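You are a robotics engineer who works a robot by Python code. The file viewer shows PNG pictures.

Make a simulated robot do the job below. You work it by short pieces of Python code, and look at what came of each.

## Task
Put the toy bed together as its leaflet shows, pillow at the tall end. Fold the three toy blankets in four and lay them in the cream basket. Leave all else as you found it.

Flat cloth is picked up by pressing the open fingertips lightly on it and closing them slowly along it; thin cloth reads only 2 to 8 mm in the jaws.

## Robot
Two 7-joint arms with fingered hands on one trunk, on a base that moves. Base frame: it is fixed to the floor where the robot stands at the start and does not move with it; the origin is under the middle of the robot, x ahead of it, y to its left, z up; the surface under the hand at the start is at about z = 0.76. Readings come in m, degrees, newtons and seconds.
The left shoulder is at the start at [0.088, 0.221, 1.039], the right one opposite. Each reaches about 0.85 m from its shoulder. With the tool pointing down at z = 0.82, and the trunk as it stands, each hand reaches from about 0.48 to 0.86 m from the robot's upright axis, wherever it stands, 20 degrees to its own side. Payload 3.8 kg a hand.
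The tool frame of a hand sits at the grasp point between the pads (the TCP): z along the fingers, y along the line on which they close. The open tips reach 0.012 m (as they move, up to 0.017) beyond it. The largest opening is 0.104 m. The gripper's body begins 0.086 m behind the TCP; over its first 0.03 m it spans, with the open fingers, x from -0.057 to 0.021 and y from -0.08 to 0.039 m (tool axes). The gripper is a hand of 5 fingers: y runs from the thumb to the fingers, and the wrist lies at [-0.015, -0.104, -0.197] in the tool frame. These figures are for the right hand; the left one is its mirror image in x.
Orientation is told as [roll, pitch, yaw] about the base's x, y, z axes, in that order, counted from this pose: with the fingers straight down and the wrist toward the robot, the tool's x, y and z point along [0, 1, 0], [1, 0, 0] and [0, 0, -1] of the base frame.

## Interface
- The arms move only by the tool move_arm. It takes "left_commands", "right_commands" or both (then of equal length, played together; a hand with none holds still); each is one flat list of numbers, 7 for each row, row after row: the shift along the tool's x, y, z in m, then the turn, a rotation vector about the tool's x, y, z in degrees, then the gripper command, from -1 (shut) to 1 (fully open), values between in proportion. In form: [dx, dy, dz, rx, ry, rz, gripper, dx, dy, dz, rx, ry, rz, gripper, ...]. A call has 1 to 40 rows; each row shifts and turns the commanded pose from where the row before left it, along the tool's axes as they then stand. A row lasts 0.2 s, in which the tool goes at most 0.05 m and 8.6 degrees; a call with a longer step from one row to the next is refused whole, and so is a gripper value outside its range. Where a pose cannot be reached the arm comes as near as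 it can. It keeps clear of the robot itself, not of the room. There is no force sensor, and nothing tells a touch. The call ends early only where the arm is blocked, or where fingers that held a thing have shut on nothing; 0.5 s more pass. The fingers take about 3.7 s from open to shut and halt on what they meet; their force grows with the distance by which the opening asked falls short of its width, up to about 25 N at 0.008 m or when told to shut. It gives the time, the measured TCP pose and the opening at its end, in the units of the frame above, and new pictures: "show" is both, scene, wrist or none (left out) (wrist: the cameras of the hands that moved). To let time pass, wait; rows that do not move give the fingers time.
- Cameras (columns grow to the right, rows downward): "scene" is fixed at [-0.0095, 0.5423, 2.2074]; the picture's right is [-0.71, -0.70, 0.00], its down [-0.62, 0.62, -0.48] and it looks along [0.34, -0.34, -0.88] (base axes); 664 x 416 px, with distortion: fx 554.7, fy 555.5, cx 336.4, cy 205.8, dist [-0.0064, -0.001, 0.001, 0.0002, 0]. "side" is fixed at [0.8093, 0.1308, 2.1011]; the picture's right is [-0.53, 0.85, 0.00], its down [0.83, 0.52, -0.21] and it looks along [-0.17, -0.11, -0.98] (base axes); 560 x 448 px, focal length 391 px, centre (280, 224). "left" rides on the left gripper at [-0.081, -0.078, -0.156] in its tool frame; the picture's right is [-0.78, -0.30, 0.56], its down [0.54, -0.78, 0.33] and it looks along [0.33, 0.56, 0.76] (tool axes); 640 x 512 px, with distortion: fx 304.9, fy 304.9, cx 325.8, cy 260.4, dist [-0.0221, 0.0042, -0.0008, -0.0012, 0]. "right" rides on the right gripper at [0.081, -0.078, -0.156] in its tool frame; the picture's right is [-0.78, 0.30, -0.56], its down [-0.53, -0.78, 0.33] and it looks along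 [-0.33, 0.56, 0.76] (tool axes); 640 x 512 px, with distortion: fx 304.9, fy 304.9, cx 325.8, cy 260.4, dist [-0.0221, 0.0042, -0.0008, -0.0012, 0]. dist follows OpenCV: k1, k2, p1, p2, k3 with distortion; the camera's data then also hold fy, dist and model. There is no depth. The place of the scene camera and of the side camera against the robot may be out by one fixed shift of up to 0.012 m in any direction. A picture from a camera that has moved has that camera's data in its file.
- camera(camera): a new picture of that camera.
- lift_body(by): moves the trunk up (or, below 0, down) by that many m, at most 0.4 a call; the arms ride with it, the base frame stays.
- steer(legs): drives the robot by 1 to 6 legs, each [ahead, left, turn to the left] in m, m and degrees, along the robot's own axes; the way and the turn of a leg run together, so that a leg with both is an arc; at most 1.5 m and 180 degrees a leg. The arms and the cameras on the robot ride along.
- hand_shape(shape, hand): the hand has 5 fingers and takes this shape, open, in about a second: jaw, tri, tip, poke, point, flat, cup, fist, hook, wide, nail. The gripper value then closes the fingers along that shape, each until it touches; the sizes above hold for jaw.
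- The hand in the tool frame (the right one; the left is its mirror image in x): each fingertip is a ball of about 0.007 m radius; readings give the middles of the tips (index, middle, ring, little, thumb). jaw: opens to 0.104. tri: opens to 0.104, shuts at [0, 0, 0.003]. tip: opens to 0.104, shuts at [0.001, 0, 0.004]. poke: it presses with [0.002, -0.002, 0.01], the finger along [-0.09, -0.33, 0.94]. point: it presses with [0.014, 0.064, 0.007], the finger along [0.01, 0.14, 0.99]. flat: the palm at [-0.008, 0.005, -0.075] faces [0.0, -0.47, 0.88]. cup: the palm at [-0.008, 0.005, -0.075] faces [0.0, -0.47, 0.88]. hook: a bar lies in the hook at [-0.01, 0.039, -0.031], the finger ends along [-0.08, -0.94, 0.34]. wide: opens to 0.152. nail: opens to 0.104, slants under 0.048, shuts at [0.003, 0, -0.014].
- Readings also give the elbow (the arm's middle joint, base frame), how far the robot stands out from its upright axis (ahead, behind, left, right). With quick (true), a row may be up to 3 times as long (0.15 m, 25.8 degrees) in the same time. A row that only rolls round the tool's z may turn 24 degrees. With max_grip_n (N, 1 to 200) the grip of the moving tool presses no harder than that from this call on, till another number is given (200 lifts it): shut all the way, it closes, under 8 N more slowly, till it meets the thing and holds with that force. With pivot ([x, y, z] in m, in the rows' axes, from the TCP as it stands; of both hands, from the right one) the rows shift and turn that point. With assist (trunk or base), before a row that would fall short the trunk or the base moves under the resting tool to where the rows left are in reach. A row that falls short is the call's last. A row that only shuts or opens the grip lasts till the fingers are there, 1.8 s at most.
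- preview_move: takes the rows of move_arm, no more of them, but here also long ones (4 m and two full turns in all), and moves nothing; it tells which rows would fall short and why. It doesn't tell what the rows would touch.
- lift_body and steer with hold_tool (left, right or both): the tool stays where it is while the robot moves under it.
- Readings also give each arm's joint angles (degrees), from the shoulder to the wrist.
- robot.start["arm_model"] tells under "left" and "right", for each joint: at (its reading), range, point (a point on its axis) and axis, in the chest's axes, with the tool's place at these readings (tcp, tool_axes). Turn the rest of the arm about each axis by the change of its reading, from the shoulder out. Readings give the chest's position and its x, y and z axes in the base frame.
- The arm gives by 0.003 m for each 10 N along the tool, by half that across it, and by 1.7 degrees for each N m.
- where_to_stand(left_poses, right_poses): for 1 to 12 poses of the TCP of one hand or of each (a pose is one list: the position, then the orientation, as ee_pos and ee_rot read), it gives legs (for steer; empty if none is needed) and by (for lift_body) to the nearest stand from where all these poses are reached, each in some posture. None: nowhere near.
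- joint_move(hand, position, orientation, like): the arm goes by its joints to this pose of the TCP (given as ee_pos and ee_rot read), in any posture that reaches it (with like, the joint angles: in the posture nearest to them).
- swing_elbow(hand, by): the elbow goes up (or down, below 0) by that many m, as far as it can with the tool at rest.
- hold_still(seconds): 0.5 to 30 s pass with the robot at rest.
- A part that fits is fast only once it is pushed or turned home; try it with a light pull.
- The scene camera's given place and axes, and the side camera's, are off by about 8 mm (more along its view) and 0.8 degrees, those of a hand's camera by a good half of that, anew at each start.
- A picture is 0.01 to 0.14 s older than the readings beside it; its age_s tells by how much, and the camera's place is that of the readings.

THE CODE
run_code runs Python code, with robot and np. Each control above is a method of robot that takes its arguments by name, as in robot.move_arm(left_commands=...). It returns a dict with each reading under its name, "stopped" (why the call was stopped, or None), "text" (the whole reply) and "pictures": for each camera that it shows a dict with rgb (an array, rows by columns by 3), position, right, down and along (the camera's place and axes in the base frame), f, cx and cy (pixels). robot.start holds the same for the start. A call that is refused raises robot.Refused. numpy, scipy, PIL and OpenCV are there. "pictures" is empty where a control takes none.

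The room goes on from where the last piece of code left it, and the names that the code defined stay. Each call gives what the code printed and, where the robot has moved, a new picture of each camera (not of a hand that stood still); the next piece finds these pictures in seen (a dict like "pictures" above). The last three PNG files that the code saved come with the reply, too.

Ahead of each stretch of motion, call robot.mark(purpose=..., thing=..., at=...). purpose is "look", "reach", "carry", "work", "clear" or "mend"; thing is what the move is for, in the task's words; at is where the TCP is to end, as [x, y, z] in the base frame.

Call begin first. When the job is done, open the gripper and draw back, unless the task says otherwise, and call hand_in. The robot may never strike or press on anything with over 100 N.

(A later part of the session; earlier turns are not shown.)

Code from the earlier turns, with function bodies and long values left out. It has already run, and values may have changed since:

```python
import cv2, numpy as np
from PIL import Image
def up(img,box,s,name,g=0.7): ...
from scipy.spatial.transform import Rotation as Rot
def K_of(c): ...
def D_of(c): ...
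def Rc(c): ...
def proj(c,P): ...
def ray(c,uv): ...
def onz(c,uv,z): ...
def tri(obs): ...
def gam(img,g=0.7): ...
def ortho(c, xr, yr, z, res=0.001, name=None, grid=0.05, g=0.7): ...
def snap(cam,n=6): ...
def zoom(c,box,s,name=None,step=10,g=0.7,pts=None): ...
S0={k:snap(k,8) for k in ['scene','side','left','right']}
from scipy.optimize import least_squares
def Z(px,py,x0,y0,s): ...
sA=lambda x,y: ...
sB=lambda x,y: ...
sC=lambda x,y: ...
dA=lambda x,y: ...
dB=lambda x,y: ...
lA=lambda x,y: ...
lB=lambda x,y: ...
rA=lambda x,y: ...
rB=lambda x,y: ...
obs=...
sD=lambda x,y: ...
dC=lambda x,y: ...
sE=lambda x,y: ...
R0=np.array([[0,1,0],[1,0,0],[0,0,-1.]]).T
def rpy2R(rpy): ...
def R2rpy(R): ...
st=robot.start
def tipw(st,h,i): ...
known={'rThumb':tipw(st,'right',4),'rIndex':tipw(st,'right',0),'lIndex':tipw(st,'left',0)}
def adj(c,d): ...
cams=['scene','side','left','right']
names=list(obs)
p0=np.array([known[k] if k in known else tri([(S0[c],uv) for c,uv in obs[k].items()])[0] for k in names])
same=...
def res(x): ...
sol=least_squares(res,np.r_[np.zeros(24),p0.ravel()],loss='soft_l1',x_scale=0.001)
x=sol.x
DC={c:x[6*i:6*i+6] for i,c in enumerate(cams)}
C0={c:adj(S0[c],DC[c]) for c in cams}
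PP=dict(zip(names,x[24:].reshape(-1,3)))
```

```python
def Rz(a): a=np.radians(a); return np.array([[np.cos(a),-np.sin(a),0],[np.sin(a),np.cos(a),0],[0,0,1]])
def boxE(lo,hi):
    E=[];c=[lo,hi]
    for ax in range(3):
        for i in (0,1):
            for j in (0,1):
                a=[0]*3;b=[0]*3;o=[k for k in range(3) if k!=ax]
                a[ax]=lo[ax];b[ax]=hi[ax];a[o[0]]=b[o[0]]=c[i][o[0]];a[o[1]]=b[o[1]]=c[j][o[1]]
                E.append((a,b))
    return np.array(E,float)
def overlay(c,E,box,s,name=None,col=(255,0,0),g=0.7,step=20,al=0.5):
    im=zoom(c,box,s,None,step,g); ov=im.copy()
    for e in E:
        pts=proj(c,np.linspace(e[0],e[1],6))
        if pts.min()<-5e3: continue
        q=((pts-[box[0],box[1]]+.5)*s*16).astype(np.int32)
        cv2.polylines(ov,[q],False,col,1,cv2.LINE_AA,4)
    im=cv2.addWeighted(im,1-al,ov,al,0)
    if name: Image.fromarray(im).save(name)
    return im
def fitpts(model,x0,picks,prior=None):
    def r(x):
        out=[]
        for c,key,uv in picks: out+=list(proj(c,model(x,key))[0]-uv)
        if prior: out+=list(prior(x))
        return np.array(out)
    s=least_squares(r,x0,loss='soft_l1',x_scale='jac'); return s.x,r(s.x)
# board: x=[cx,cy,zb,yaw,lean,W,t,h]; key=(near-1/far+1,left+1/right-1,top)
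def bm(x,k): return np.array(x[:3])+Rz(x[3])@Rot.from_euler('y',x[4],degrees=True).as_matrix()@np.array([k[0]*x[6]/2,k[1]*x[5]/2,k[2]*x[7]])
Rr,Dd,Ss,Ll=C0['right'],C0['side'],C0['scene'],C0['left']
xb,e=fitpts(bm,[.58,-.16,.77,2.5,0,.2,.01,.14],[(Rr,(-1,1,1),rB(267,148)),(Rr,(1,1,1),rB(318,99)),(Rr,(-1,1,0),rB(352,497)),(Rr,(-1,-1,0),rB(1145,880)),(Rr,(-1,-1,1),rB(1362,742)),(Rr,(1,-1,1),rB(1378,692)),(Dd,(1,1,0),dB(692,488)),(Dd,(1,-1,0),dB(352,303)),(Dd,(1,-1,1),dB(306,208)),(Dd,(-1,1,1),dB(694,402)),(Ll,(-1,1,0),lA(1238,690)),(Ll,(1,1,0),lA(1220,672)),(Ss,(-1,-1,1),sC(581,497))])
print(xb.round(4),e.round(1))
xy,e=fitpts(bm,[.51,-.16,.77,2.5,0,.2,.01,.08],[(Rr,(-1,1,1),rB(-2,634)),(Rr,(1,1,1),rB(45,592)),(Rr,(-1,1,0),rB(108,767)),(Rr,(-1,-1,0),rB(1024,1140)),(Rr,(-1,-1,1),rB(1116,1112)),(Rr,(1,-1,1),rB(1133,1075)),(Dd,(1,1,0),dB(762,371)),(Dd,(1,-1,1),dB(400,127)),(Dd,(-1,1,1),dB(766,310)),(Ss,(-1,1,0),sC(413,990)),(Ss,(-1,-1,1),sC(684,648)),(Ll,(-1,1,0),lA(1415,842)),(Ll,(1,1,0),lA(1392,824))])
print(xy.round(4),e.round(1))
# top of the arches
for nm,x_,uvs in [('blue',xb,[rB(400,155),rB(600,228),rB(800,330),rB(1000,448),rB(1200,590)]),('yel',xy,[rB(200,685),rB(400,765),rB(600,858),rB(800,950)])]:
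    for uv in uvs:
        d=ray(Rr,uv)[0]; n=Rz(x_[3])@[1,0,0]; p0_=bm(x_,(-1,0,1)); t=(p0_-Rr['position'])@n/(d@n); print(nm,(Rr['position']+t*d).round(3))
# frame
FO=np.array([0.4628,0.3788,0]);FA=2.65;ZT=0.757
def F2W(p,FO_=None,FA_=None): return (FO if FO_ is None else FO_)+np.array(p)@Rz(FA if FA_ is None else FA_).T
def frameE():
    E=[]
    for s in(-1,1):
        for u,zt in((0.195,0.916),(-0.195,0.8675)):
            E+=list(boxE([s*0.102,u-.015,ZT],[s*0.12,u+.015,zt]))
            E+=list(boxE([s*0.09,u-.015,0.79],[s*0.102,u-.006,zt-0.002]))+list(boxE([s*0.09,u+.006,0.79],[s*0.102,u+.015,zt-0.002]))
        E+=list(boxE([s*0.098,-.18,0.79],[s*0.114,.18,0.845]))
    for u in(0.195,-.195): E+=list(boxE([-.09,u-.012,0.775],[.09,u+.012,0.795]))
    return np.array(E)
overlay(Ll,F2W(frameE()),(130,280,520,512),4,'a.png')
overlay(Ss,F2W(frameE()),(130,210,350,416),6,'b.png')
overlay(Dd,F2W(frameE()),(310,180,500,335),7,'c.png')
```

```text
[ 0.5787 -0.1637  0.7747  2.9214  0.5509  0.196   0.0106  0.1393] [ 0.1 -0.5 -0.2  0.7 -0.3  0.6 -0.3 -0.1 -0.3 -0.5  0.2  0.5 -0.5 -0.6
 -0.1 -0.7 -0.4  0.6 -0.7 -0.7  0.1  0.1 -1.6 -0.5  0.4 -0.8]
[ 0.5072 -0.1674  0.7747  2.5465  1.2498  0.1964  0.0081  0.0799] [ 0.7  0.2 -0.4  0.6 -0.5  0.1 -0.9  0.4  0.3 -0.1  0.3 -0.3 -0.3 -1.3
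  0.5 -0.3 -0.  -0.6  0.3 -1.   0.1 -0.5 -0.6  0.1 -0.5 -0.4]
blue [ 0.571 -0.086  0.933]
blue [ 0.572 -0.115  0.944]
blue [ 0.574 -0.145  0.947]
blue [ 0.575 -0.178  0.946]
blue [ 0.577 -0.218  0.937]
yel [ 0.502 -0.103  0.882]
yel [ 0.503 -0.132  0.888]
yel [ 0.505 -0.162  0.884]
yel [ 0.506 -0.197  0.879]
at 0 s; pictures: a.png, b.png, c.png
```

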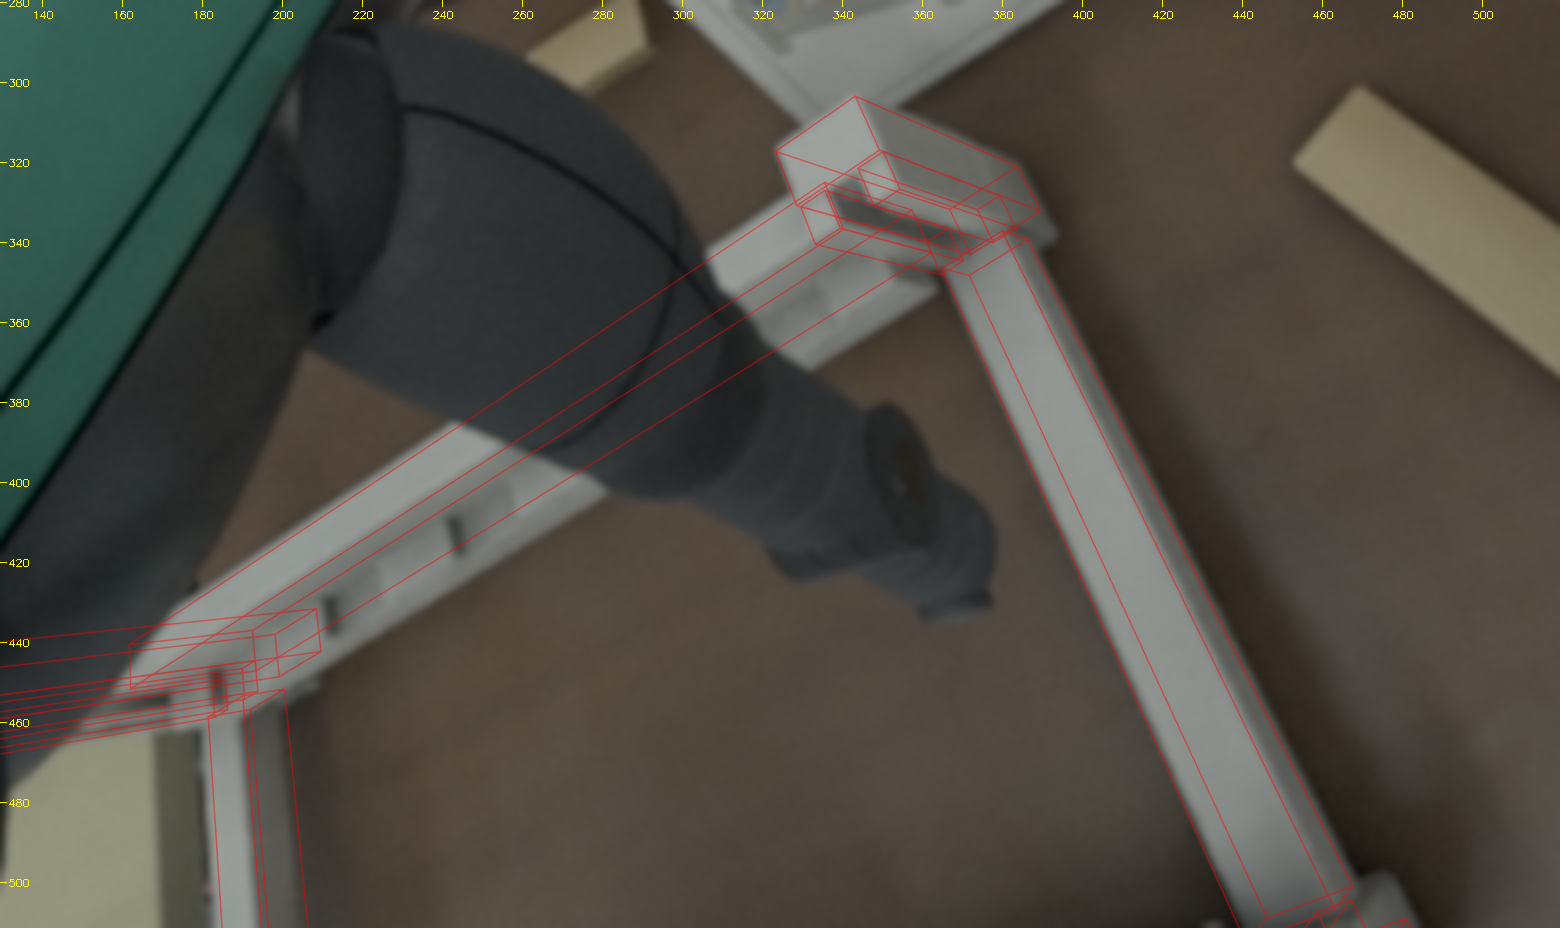

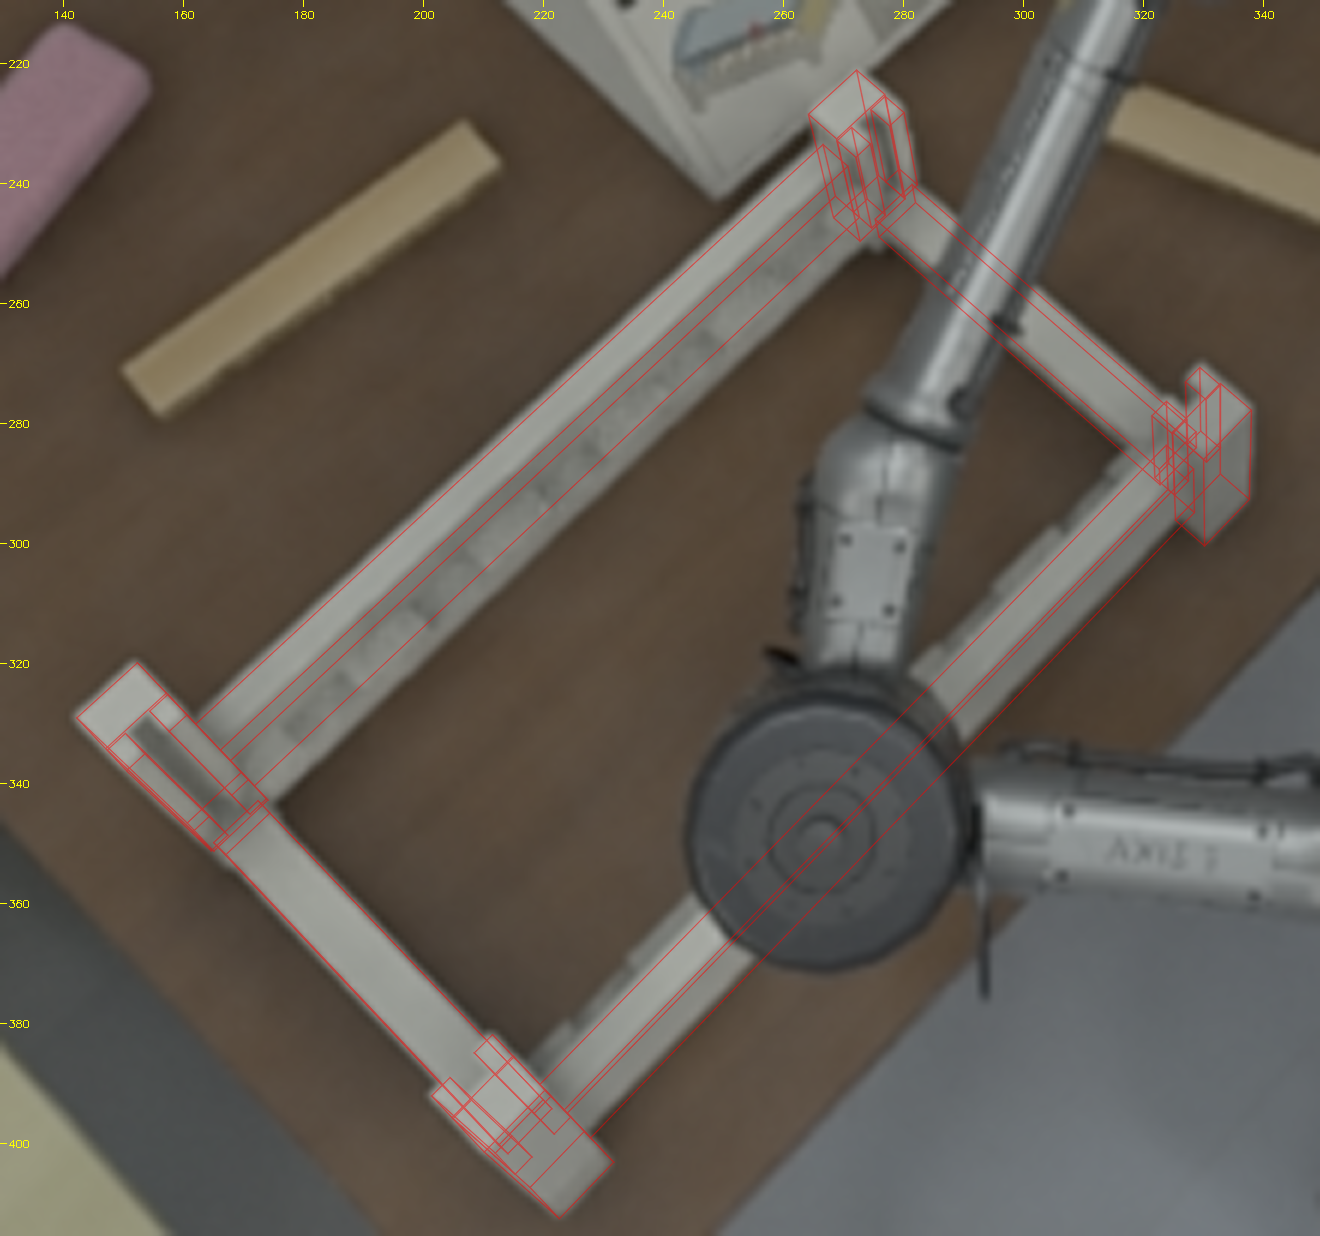

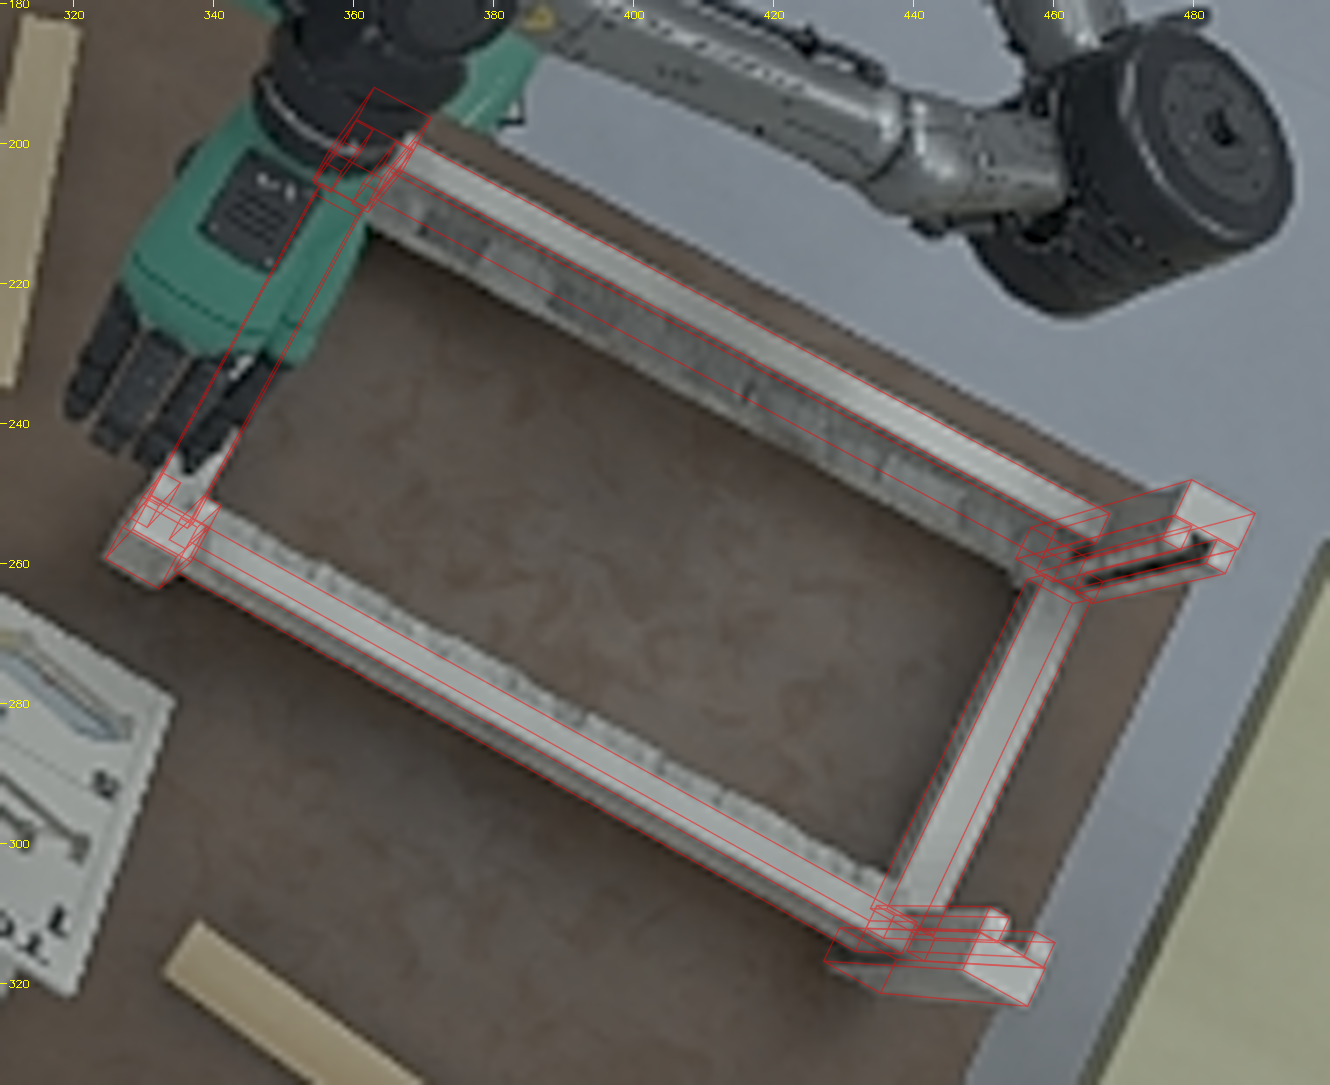

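```python
ZT=0.759
def T2(a,b): return tri([(Ss,a),(Dd,b)])
print('mat top',[onz(Dd,dC(*p),0.816).round(3) for p in [(382,540),(718,89),(962,216),(648,700)]])
print('mat bottom left',[onz(Dd,dC(*p),ZT).round(3) for p in [(668,700),(940,305)]])
print('green table',T2((585,56),(83,42)), )
print('wall corner floor',onz(Ss,sD(975,103),0).round(3),onz(Ss,sD(1560,440),0).round(3),onz(Dd,dC(0,615),0).round(3),onz(Dd,dC(430,75),0).round(3))
print('green leg',onz(Dd,dC(355,258),0).round(3),onz(Ss,(599,96),0).round(3))
print('yellow table',T2((30,275),(440,440))[0].round(3),[onz(Dd,p,0.7).round(3) for p in [(501,257),(560,283)]],[onz(Ss,p,0.7).round(3) for p in [(30,275),(137,415)]])
ortho(Dd,(-0.6,1.2),(-1.6,1.0),0.0,0.002,'a.png',0.2)
ortho(Ss,(-0.6,1.2),(-1.6,1.0),0.0,0.002,'b.png',0.2)
a=ortho(Dd,(0.3,0.8),(-0.95,-0.25),0.835,0.001,None,0.05);b=ortho(Ss,(0.3,0.8),(-0.95,-0.25),0.835,0.001,None,0.05)
Image.fromarray(np.hstack([a,b])).save('c.png')
```

```text
mat top [array([ 0.671, -0.872,  0.816]), array([ 0.322, -0.887,  0.816]), array([ 0.312, -0.707,  0.816]), array([ 0.668, -0.676,  0.816])]
mat bottom left [array([ 0.655, -0.701,  0.759]), array([ 0.349, -0.719,  0.759])]
green table (array([ 0.36071973, -1.0755849 ,  0.74340012]), [[-0.7, 0.6], [-0.5, -0.7]])
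wall corner floor [ 1.116 -1.747  0.   ] [ 0.503 -1.784  0.   ] [ 0.84 -1.77  0.  ] [ 0.155 -1.791  0.   ]
green leg [ 0.357 -1.724  0.   ] [ 0.346 -1.723  0.   ]
yellow table [0.881 0.708 0.909] [array([0.236, 0.709, 0.7  ]), array([0.208, 0.927, 0.7  ])] [array([1.029, 0.74 , 0.7  ]), array([0.496, 0.744, 0.7  ])]
at 0 s; pictures: a.png, b.png, c.png
```

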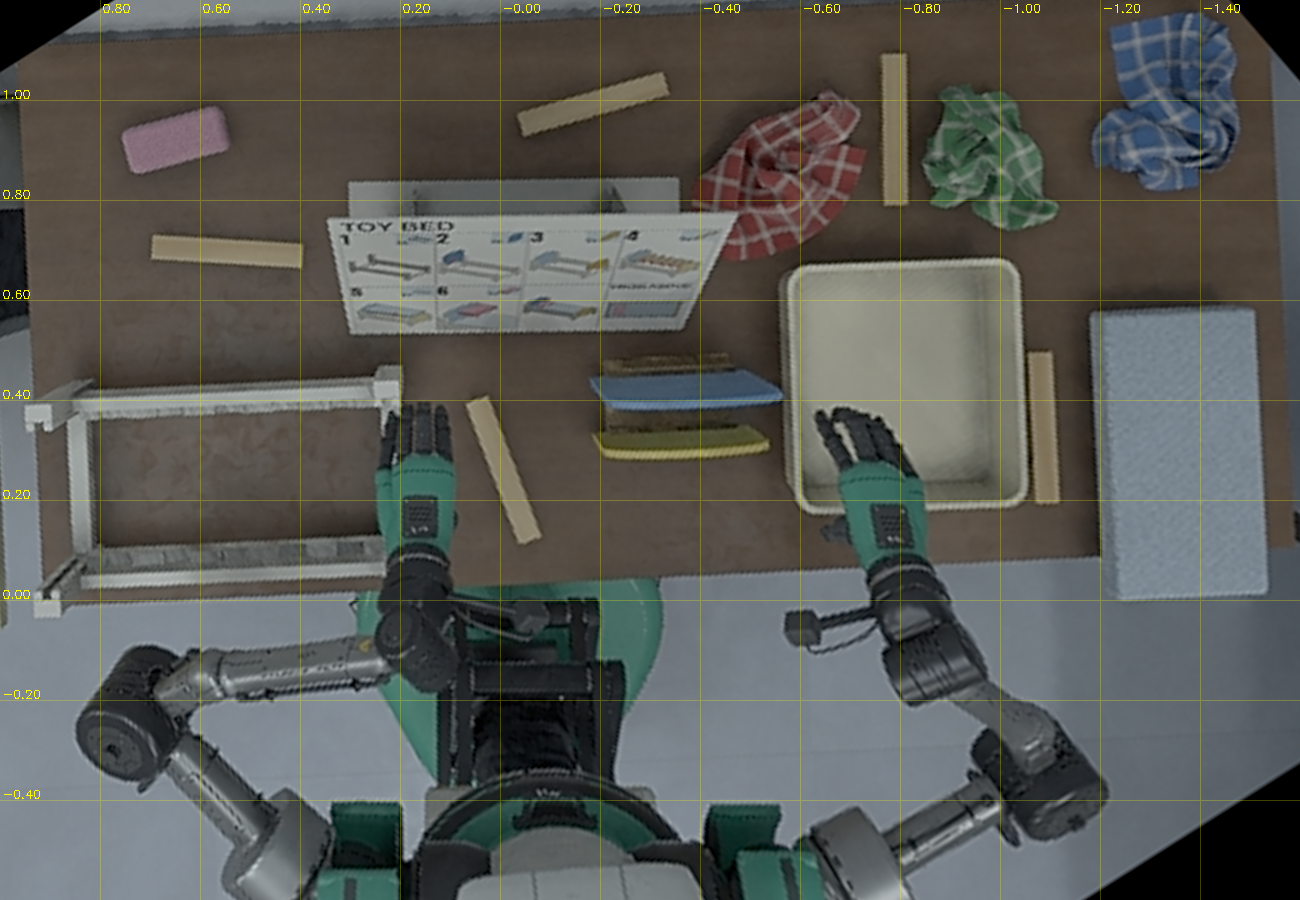

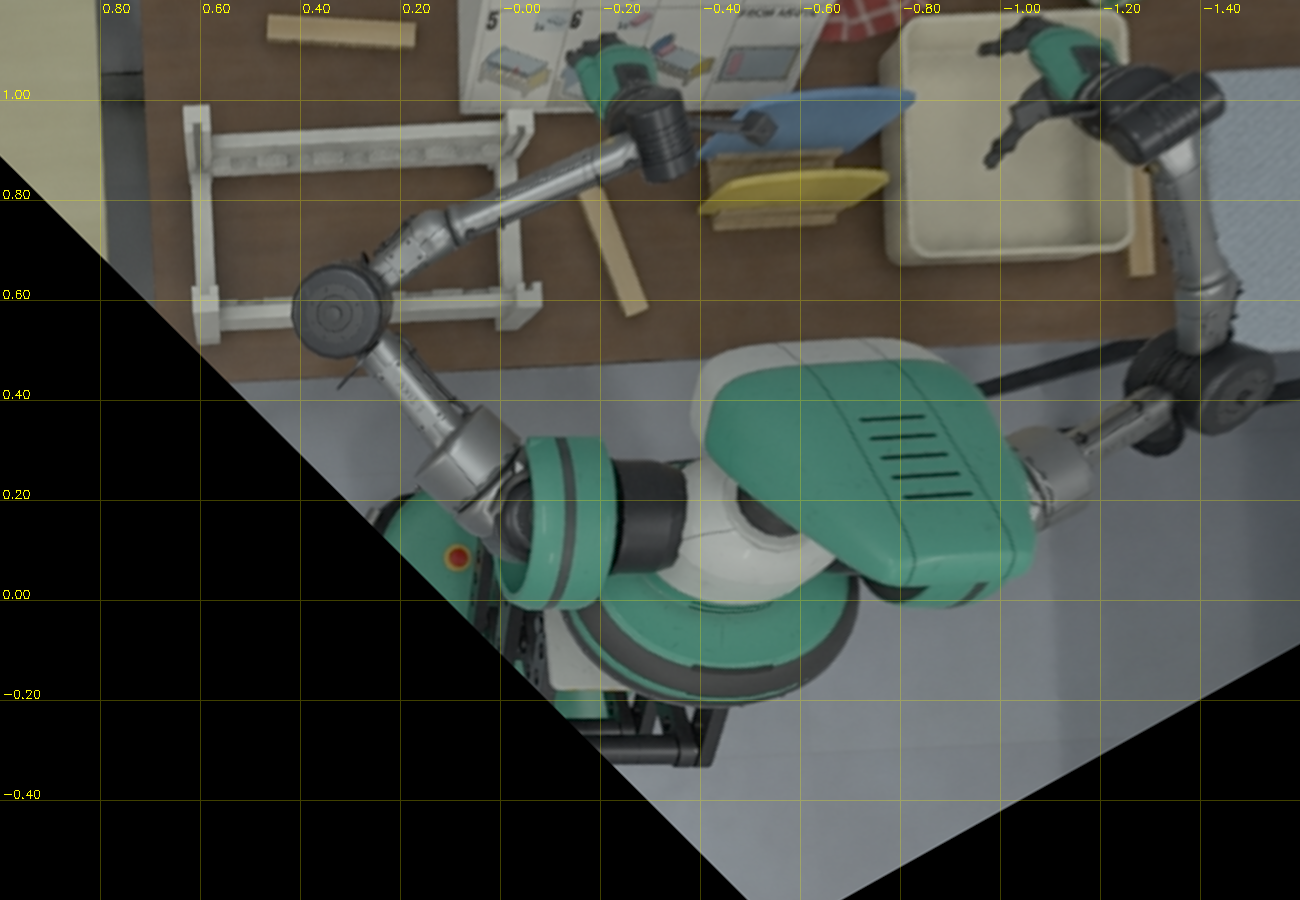

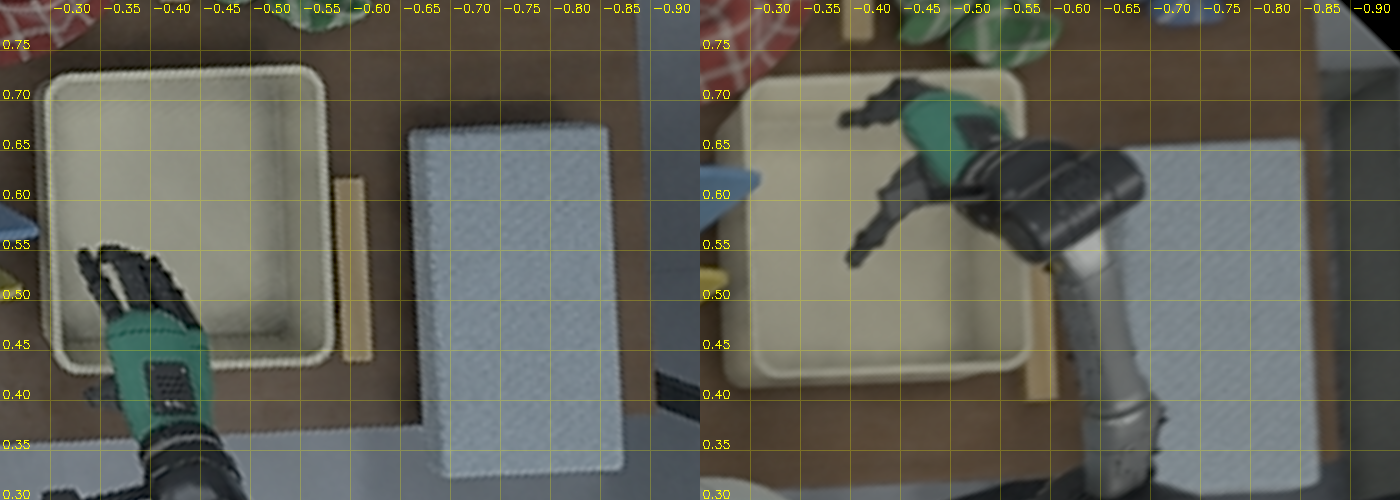

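```python
AM=robot.start['arm_model']
def fk(h,q):
    m=AM[h]; R=np.eye(3); t=np.zeros(3); pts=[];axs=[]
    for i in range(7):
        p=np.array(m['point'][i]); a=np.array(m['axis'][i]); a=a/np.linalg.norm(a)
        pts.append(R@p+t); axs.append(R@a)
        th=np.radians(q[i]-m['at'][i]); Kx=np.array([[0,-a[2],a[1]],[a[2],0,-a[0]],[-a[1],a[0],0]])
        Ri=np.eye(3)+np.sin(th)*Kx+(1-np.cos(th))*Kx@Kx
        t=R@(p-Ri@p)+t; R=R@Ri
    T=np.array(m['tool_axes']).T
    return R@np.array(m['tcp'])+t,R@T,np.array(pts),np.array(axs)
def chest_of(r): return np.array(r['chest position']),np.array(r['chest axes']).T
def ik(h,p,R,chest,q0,iters=60,center=0.0):
    cp,cR=chest; p=cR.T@(np.array(p)-cp); R=cR.T@R; q=np.array(q0,float); lim=np.array(AM[h]['range'])
    mid=lim.mean(1); half=(lim[:,1]-lim[:,0])/2
    for it in range(iters):
        pp,RR,pts,axs=fk(h,q)
        e=np.r_[p-pp,0.25*Rot.from_matrix(R@RR.T).as_rotvec()]
        if np.linalg.norm(e)<1e-4 and (center==0 or it>15): break
        J=np.r_[np.cross(axs,pp-pts).T,0.25*axs.T]
        w=np.ones(7)
        for rep in range(2):
            Jw=J*w; Ji=Jw.T@np.linalg.inv(Jw@Jw.T+4e-4*np.eye(6)); dq=w*(Ji@e)
            bad=((q<=lim[:,0]+2.01)&(dq<0))|((q>=lim[:,1]-2.01)&(dq>0))
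            if not bad.any(): break
            w[bad]=0
        if center and it<iters-10:
            g=-center*((q-mid)/half)**7; dq+=w*((np.eye(7)-np.linalg.pinv(Jw)@Jw)@g)
        s=np.abs(dq).max(); dq*=min(1,0.25/max(s,1e-9))
        q=np.clip(q+np.degrees(dq),lim[:,0]+2,lim[:,1]-2)
    pp,RR,pts,axs=fk(h,q)
    return q,np.linalg.norm(p-pp),np.degrees(Rot.from_matrix(R@RR.T).magnitude()),pts@cR.T+cp
for h in('left','right'):
    cp,cR=chest_of(st); p,R,pts,_=fk(h,st[h+'_joint angles']); print(cR@p+cp,R2rpy(cR@R),(pts@cR.T+cp).round(3))
    print('joint pts in tool',((pts-p)@R).round(3)[4:])
def W(**k):
    r=robot.where_to_stand(**k); print(r['text']); return r
W(left_poses=[[.579,-.164,.915,0,0,2.7],[.579,-.164,1.05,0,0,2.7],[.454,.574,1.08,0,0,-87],[.454,.574,.93,0,0,-87]])
W(left_poses=[[.454,.574,1.08,0,0,-87],[.454,.574,.93,0,0,-87]],right_poses=[[.472,.184,.97,0,0,92],[.472,.184,.88,0,0,92]])
W(left_poses=[[.579,-.164,.915,0,0,2.7]],right_poses=[[.507,-.167,.86,0,0,2.7]])
W(right_poses=[[.456,.52,.9,0,0,92],[.456,.52,.80,0,0,92]])
W(right_poses=[[.925,-.07,.765,0,0,15]])
```

```text
[0.52524    0.124292   1.00163457] [-0.27212765 -0.14817413 -0.42014662] [[0.088 0.152 1.039]
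 [0.088 0.221 1.039]
 [0.147 0.286 1.043]
 [0.304 0.418 1.064]
 [0.359 0.337 1.112]
 [0.42  0.141 1.199]
 [0.454 0.141 1.155]]
joint pts in tool [[ 0.211 -0.167 -0.112]
 [ 0.015 -0.104 -0.197]
 [ 0.015 -0.071 -0.153]]
[ 0.52493781 -0.26989952  1.02824165] [-0.05800646  0.47332878  0.24730447] [[ 0.088 -0.152  1.039]
 [ 0.088 -0.221  1.039]
 [ 0.124 -0.301  1.035]
 [ 0.23  -0.478  1.041]
 [ 0.305 -0.43   1.104]
 [ 0.422 -0.285  1.226]
 [ 0.455 -0.285  1.182]]
joint pts in tool [[-0.16  -0.221 -0.074]
 [-0.015 -0.104 -0.197]
 [-0.015 -0.071 -0.153]]
legs: [[0.15, 0.075, 0.0], [0.0, 0.0, -15.0]]
by: 0.0
legs: [[0.075, 0.15, 0.0]]
by: 0.0
legs: [[0.0, -0.075, 0.0]]
by: 0.0
legs: [[0.15, 0.225, 0.0]]
by: 0.0
legs: [[0.15, 0.0, 0.0], [0.0, 0.0, 30.0]]
by: 0.0
at 0 s; pictures: scene, side
```

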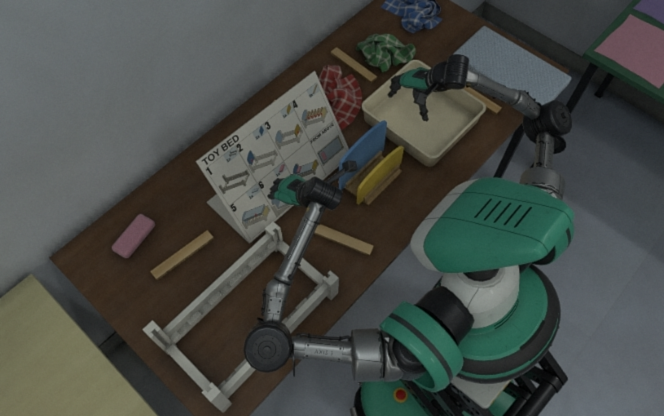

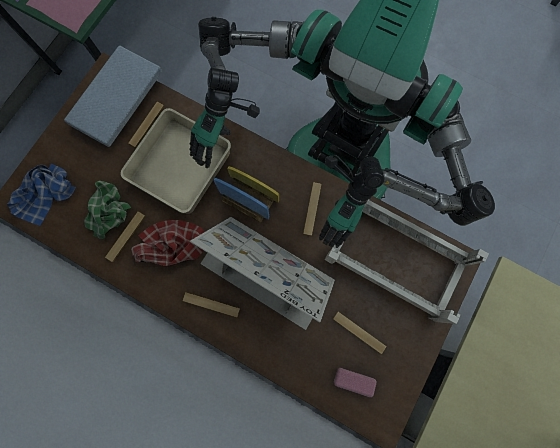

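```python
def W(**k):
    r=robot.where_to_stand(**k); print(r['text'].replace('\n',' ')); return r
for x in (0.95,1.0,1.05,1.1,1.15,1.2):
    print(x,end=' '); W(right_poses=[[x,-.45,.77,0,0,0]],left_poses=[[x,-.05,.77,0,0,0]])
for x in (0.9,0.95,1.0,1.05,1.1):
    print(x,end=' '); W(right_poses=[[x,-.95,.77,0,0,0]],left_poses=[[x,-.55,.77,0,0,0]])
for x in (0.9,0.95,1.0,1.05):
    print(x,end=' '); W(right_poses=[[x,.2,.77,0,0,0]],left_poses=[[x,.6,.77,0,0,0]])
r=robot.preview_move(left_commands=[0,0,0.1,0,0,0,1]); print(r)
```

```text
0.95 legs: [[0.225, -0.45, 0.0]] by: 0.0
1.0 legs: None by: None
1.05 legs: None by: None
1.1 legs: None by: None
1.15 legs: None by: None
1.2 legs: None by: None
0.9 legs: [[0.225, -0.6, 0.0]] by: 0.0
0.95 legs: [[0.675, -1.125, 0.0], [0.0, 0.0, 15.0]] by: 0.0
1.0 legs: [[0.675, -1.125, 0.0]] by: 0.0
1.05 legs: [[0.675, -1.125, 0.0]] by: 0.0
1.1 legs: [[0.675, -1.125, 0.0]] by: 0.0
0.9 legs: [[0.15, 0.3, 0.0]] by: 0.0
0.95 legs: None by: None
1.0 legs: None by: None
1.05 legs: None by: None
{'stopped': None, 'text': 'every row is in reach\nleft fingertips at the last pose, as now bent (base frame): [[0.583, 0.118, 0.899], [0.584, 0.135, 0.898], [0.585, 0.152, 0.902], [0.583, 0.167, 0.921], [0.466, 0.124, 0.9]]', 'every row is in reach': '', 'left fingertips at the last pose, as now bent (base frame)': [[0.583, 0.118, 0.899], [0.584, 0.135, 0.898], [0.585, 0.152, 0.902], [0.583, 0.167, 0.921], [0.466, 0.124, 0.9]], 'pictures': {}}
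at 0 s; pictures: scene, side
```

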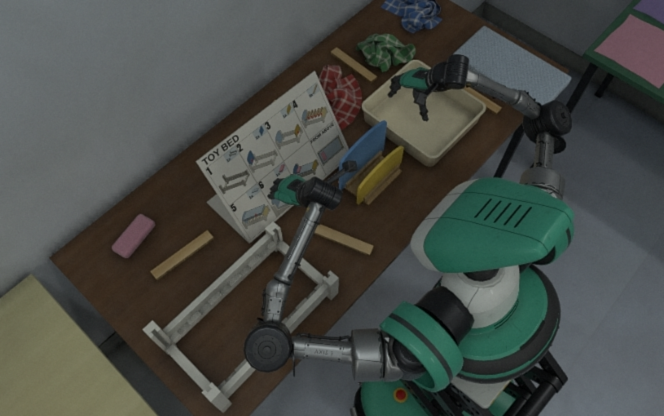

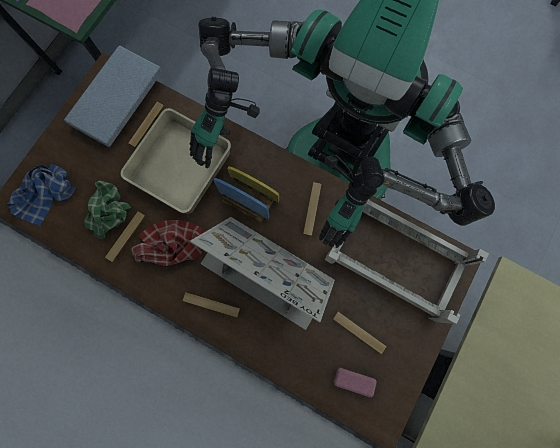

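```python
from scipy.spatial.transform import Slerp
STATE={'r':robot.start}; GRIP={'left':1.0,'right':1.0}
def gv(w): return float(np.clip(w/0.052-1,-1,1))
def upd(r,show=True):
    if 'left_ee_pos' in r: STATE['r']=r
    if show:
        print('t',r.get('time'),'stopped:',r['stopped'],'base',r.get('robot x, y, heading'),'chest',r.get('chest position'))
        for h in('left','right'):
            if h+'_ee_pos' in r: print(' ',h,r[h+'_ee_pos'],r[h+'_ee_rot'],'w',r[h+'_gripper_width'],'q',r[h+'_joint angles'],'elb',r[h+'_elbow'])
        extra=[l for l in r['text'].split('\n') if not any(l.startswith(k) for k in('time','left_','right_','trunk travel','robot x','stands out','chest '))]
        if extra: print('  ',extra)
    return r
def cur(h):
    r=STATE['r']; return np.array(r[h+'_ee_pos']),rpy2R(r[h+'_ee_rot'])
def asR(o): return o if np.shape(o)==(3,3) else rpy2R(o)
def dense(h,wps,v=0.045,w=7.5,blend=0.04,start=None):
    """wps: (pos, orientation or None, grip value or None[, speed]); gives dense samples with a row-cost"""
    p,R=start if start is not None else cur(h); g=GRIP[h]
    P=[p];RR=[R];G=[g];V=[]
    for wp in wps:
        P.append(np.array(wp[0],float) if wp[0] is not None else P[-1]); RR.append(asR(wp[1]) if wp[1] is not None else RR[-1])
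        G.append(wp[2] if len(wp)>2 and wp[2] is not None else G[-1]); V.append(wp[3] if len(wp)>3 else v)
    c=[max(np.linalg.norm(P[i+1]-P[i])/V[i],np.degrees(Rot.from_matrix(RR[i].T@RR[i+1]).magnitude())/w,1e-3) for i in range(len(V))]
    T=np.r_[0,np.cumsum(c)]; P=np.array(P)
    sl=Slerp(T,Rot.from_matrix(np.array(RR)))
    L=[np.linalg.norm(P[i+1]-P[i]) for i in range(len(V))]
    def f(t):
        t=float(np.clip(t,0,T[-1])); p=np.array([np.interp(t,T,P[:,k]) for k in range(3)])
        for i in range(1,len(V)):
            if min(L[i-1],L[i])<1e-4: continue
            b=min(blend,0.45*L[i-1],0.45*L[i]); t0=T[i]-c[i-1]*b/L[i-1]; t1=T[i]+c[i]*b/L[i]
            if t0<t<t1:
                s=0.5*(t-t0)/(T[i]-t0) if t<T[i] else 0.5+0.5*(t-T[i])/(t1-T[i])
                a=P[i]+(P[i-1]-P[i])*b/L[i-1]; e=P[i]+(P[i+1]-P[i])*b/L[i]
                p=(1-s)**2*a+2*s*(1-s)*P[i]+s*s*e
        k=min(np.searchsorted(T,t,side='left'),len(G)-1)
        return p,sl(t).as_matrix(),G[max(k,1)]
    return f,T[-1]
def ease(n,ramp=2):
    wgt=np.array([min(1,(i+1)/(ramp+1),(n-i)/(ramp+1)) for i in range(n)]); return np.cumsum(wgt)/wgt.sum(),wgt.sum()
def plan(left=None,right=None,nmin=1,ramp=1,start={},**k):
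    fs={h:dense(h,w_,start=start.get(h),**k) for h,w_ in(('left',left),('right',right)) if w_}
    Tm=max(T for f,T in fs.values()); n=max(nmin,1)
    while ease(n,ramp)[1]<Tm: n+=1
    s=ease(n,ramp)[0]
    return {h:[f(0)]+[f(T*a) for a in s] for h,(f,T) in fs.items()}
def rows_of(seq):
    out=[]
    for (p0_,R0_,_),(p1,R1,g) in zip(seq[:-1],seq[1:]):
        out+=list(R0_.T@(p1-p0_))+list(np.degrees(Rot.from_matrix(R0_.T@R1).as_rotvec()))+[g]
    return [float(a) for a in out]
def run(pl,show=True,**k):
    n=len(next(iter(pl.values())))-1
    for i in range(0,n,40):
        r=robot.move_arm(**{h+'_commands':rows_of(s[i:i+41]) for h,s in pl.items()},**k)
        for h,s in pl.items(): GRIP[h]=s[min(i+40,n)][2]
        if r['stopped']: break
    return upd(r,show)
def prev(pl):
    r=robot.preview_move(**{h+'_commands':rows_of(s[:41]) for h,s in pl.items()})
    print(len(next(iter(pl.values())))-1,'rows:',[l for l in r['text'].split('\n') if 'fingertips' not in l]); return r['text'].startswith('every row')
def go(left=None,right=None,mk={},check=True,show=True,**k):
    pl=plan(left,right,**k)
    if check and not prev(pl): raise RuntimeError('not in reach')
    return run(pl,show,**mk)
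def grip(h,g,n=1,**k):
    hs=[h] if isinstance(h,str) else h
    r=robot.move_arm(**{a+'_commands':[0,0,0,0,0,0,g]*n for a in hs},**k)
    for a in hs: GRIP[a]=g
    return upd(r)
robot.mark(purpose='reach',thing='blue headboard',at=[0.579,-0.164,0.915])
r=upd(robot.lift_body(by=0.17,hold_tool='both')); print(r['chest axes'],r['trunk travel left (down, up)'],r['stands out'])
```

```text
t 3.2 stopped: None base [0.0016, 0.0013, -0.0] chest [-0.0104, -0.0003, 1.228]
  left [0.5255, 0.1245, 1.0009] [-0.4, -0.1, -0.3] w 0.1037 q [83.6, 48.1, -83.0, 111.2, 50.1, -75.0, 66.4] elb [0.243, 0.4191, 1.1909]
  right [0.5249, -0.2699, 1.0264] [0.1, 0.5, 0.3] w 0.1037 q [72.1, 67.8, -65.2, 111.7, -120.6, 70.0, -135.5] elb [0.16, -0.4809, 1.187]
[[0.9978, 0.0, -0.0668], [0.0, 1.0, 0.0], [0.0668, 0.0, 0.9978]] [-0.301, 0.156] [0.6, 0.32, 0.49, 0.56]
at 3 s; pictures: scene, side
```

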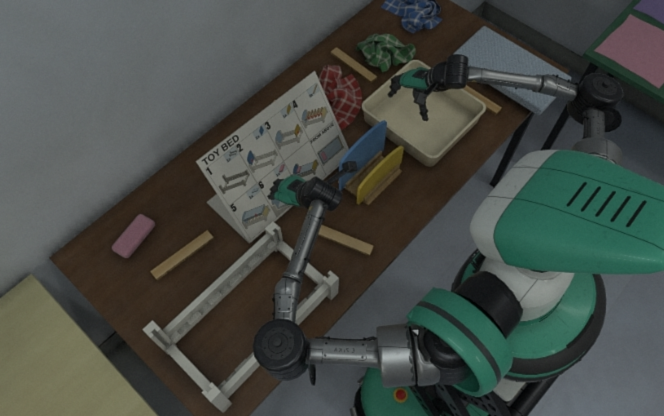

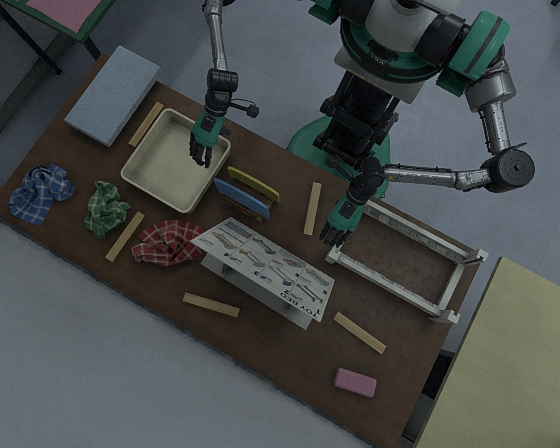

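```python
robot.mark(purpose='reach',thing='yellow footboard',at=[0.507,-0.165,0.857])
r=go(right=[([0.505,-0.165,0.985],[0,0,2.7],gv(0.04),0.014),([0.506,-0.165,0.905],None,None,0.022)])
cR=snap('right',4)
def tipsw(h): return np.array([tipw(STATE['r'],h,i) for i in range(5)])
# hand camera correction, in the camera's own axes
CORR={}
for h in('left','right'):
    M=Rc(S0[h]); CORR[h]=(M@DC[h][:3],M@DC[h][3:])
def fix(c,name):
    if name in('scene','side'): return adj(c,DC[name])
    M=Rc(c); return adj(c,np.r_[M.T@CORR[name][0],M.T@CORR[name][1]])
def look(name,n=4): return fix(snap(name,n),name)
def boardE(x):
    ks=[((a,1,0),(a,1,1)) for a in(-1,1)]+[((a,-1,0),(a,-1,1)) for a in(-1,1)]+[((a,-1,0),(a,1,0)) for a in(-1,1)]+[((-1,b,t),(1,b,t)) for b in(-1,1) for t in(0,1)]
    E=[(bm(x,a),bm(x,b)) for a,b in ks]
    ys=np.linspace(-1,1,13); arch=lambda y:1+0.032/x[7]*np.sqrt(max(0,1-y*y))*0.35+0.032/x[7]*0.65*(1-y*y)
    for a in(-1,1): E+=[(bm(x,(a,y0,arch(y0))),bm(x,(a,y1,arch(y1)))) for y0,y1 in zip(ys[:-1],ys[1:])]
    return np.array(E)
cR=fix(cR,'right')
overlay(cR,np.r_[boardE(xb),boardE(xy)],(0,60,560,512),2,'a.png',step=40)
print(STATE['r']['right_fingertips'])
```

```text
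13 rows: ['every row is in reach']
t 7.0 stopped: None base [0.0016, 0.0013, -0.0] chest [-0.0107, -0.0002, 1.2281]
  left [0.5252, 0.1245, 1.0013] [-0.3, -0.1, -0.3] w 0.1037 q [83.7, 48.1, -83.0, 111.3, 50.1, -75.0, 66.4] elb [0.243, 0.4191, 1.1909]
  right [0.5064, -0.165, 0.9064] [-0.2, -0.2, 2.5] w 0.0403 q [62.1, 54.2, -74.5, 112.7, -143.0, 66.8, -118.5] elb [0.1979, -0.4411, 1.1309]
   ["right joints allow a turn about the tool's z of: [310.0, -30.0]"]
[[0.006, 0.028, 0.0038], [-0.0115, 0.0271, 0.0038], [-0.0267, 0.0283, -0.0001], [-0.0428, 0.0303, -0.0119], [0.0006, -0.0274, 0.0033]]
at 7 s; pictures: scene, right, side, a.png
```

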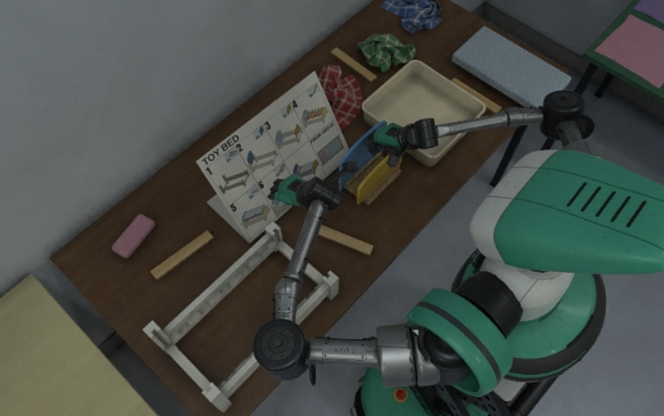

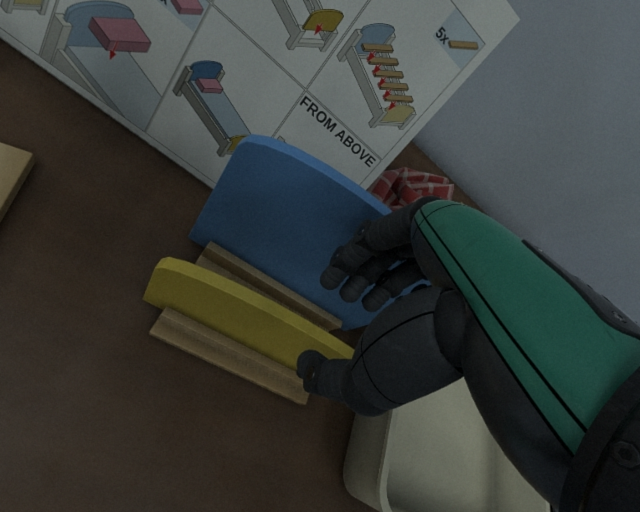

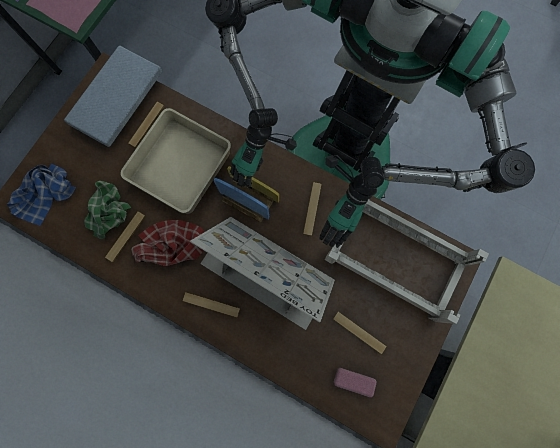

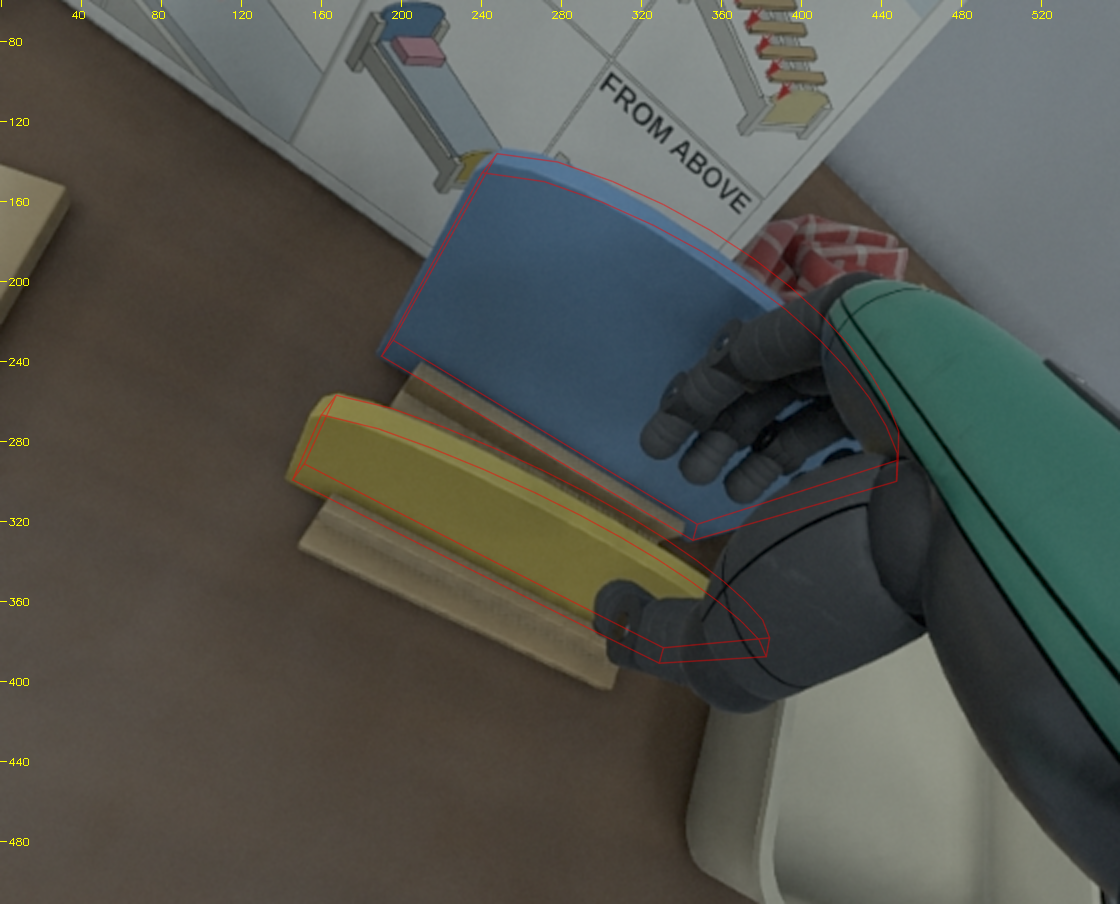

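```python
r=go(right=[([0.5075,-0.163,0.856],[0,0,2.7],gv(0.028),0.02)],show=False)
r=grip('right',-1,1)
print(r['right_fingertips'])
robot.mark(purpose='carry',thing='yellow footboard',at=[0.47,-0.42,1.0])
r=go(right=[([0.5075,-0.163,0.915],None,None,0.02)])
print(r['right_fingertips'])
cR=look('right'); zoom(cR,(60,160,420,460),4,'a.png',step=20)
```

```text
4 rows: ['every row is in reach']
t 10.1 stopped: None base [0.0016, 0.0013, -0.0] chest [-0.0106, -0.0001, 1.228]
  left [0.5252, 0.1246, 1.0013] [-0.4, -0.1, -0.3] w 0.1037 q [83.7, 48.1, -83.0, 111.3, 50.1, -75.1, 66.4] elb [0.243, 0.4191, 1.1909]
  right [0.507, -0.1622, 0.8561] [0.2, 0.2, 3.3] w 0.0007 q [58.1, 52.1, -76.9, 107.9, -147.7, 61.2, -117.3] elb [0.197, -0.4342, 1.113]
   ["right joints allow a turn about the tool's z of: [320.0, -30.0]"]
[[0.0037, 0.0069, 0.005], [-0.0112, 0.0071, 0.003], [-0.0277, 0.005, 0.0007], [-0.0429, 0.0039, -0.0112], [-0.0001, -0.011, 0.003]]
4 rows: ['every row is in reach']
t 11.6 stopped: None base [0.0016, 0.0013, -0.0] chest [-0.0106, -0.0003, 1.2281]
  left [0.5252, 0.1244, 1.0013] [-0.3, -0.1, -0.3] w 0.1037 q [83.7, 48.1, -83.0, 111.3, 50.1, -75.1, 66.4] elb [0.243, 0.4191, 1.1909]
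  right [0.5072, -0.1642, 0.9155] [0.1, 0.1, 3.0] w 0.0004 q [62.9, 54.4, -73.7, 112.9, -141.1, 67.3, -119.8] elb [0.199, -0.442, 1.134]
   ["right joints allow a turn about the tool's z of: [310.0, -30.0]"]
[[0.0068, 0.0068, 0.0048], [-0.0107, 0.0071, 0.0022], [-0.0276, 0.0048, 0.0002], [-0.0431, 0.0034, -0.0115], [0.0024, -0.0105, 0.0026]]
at 12 s; pictures: scene, right, side, a.png
```

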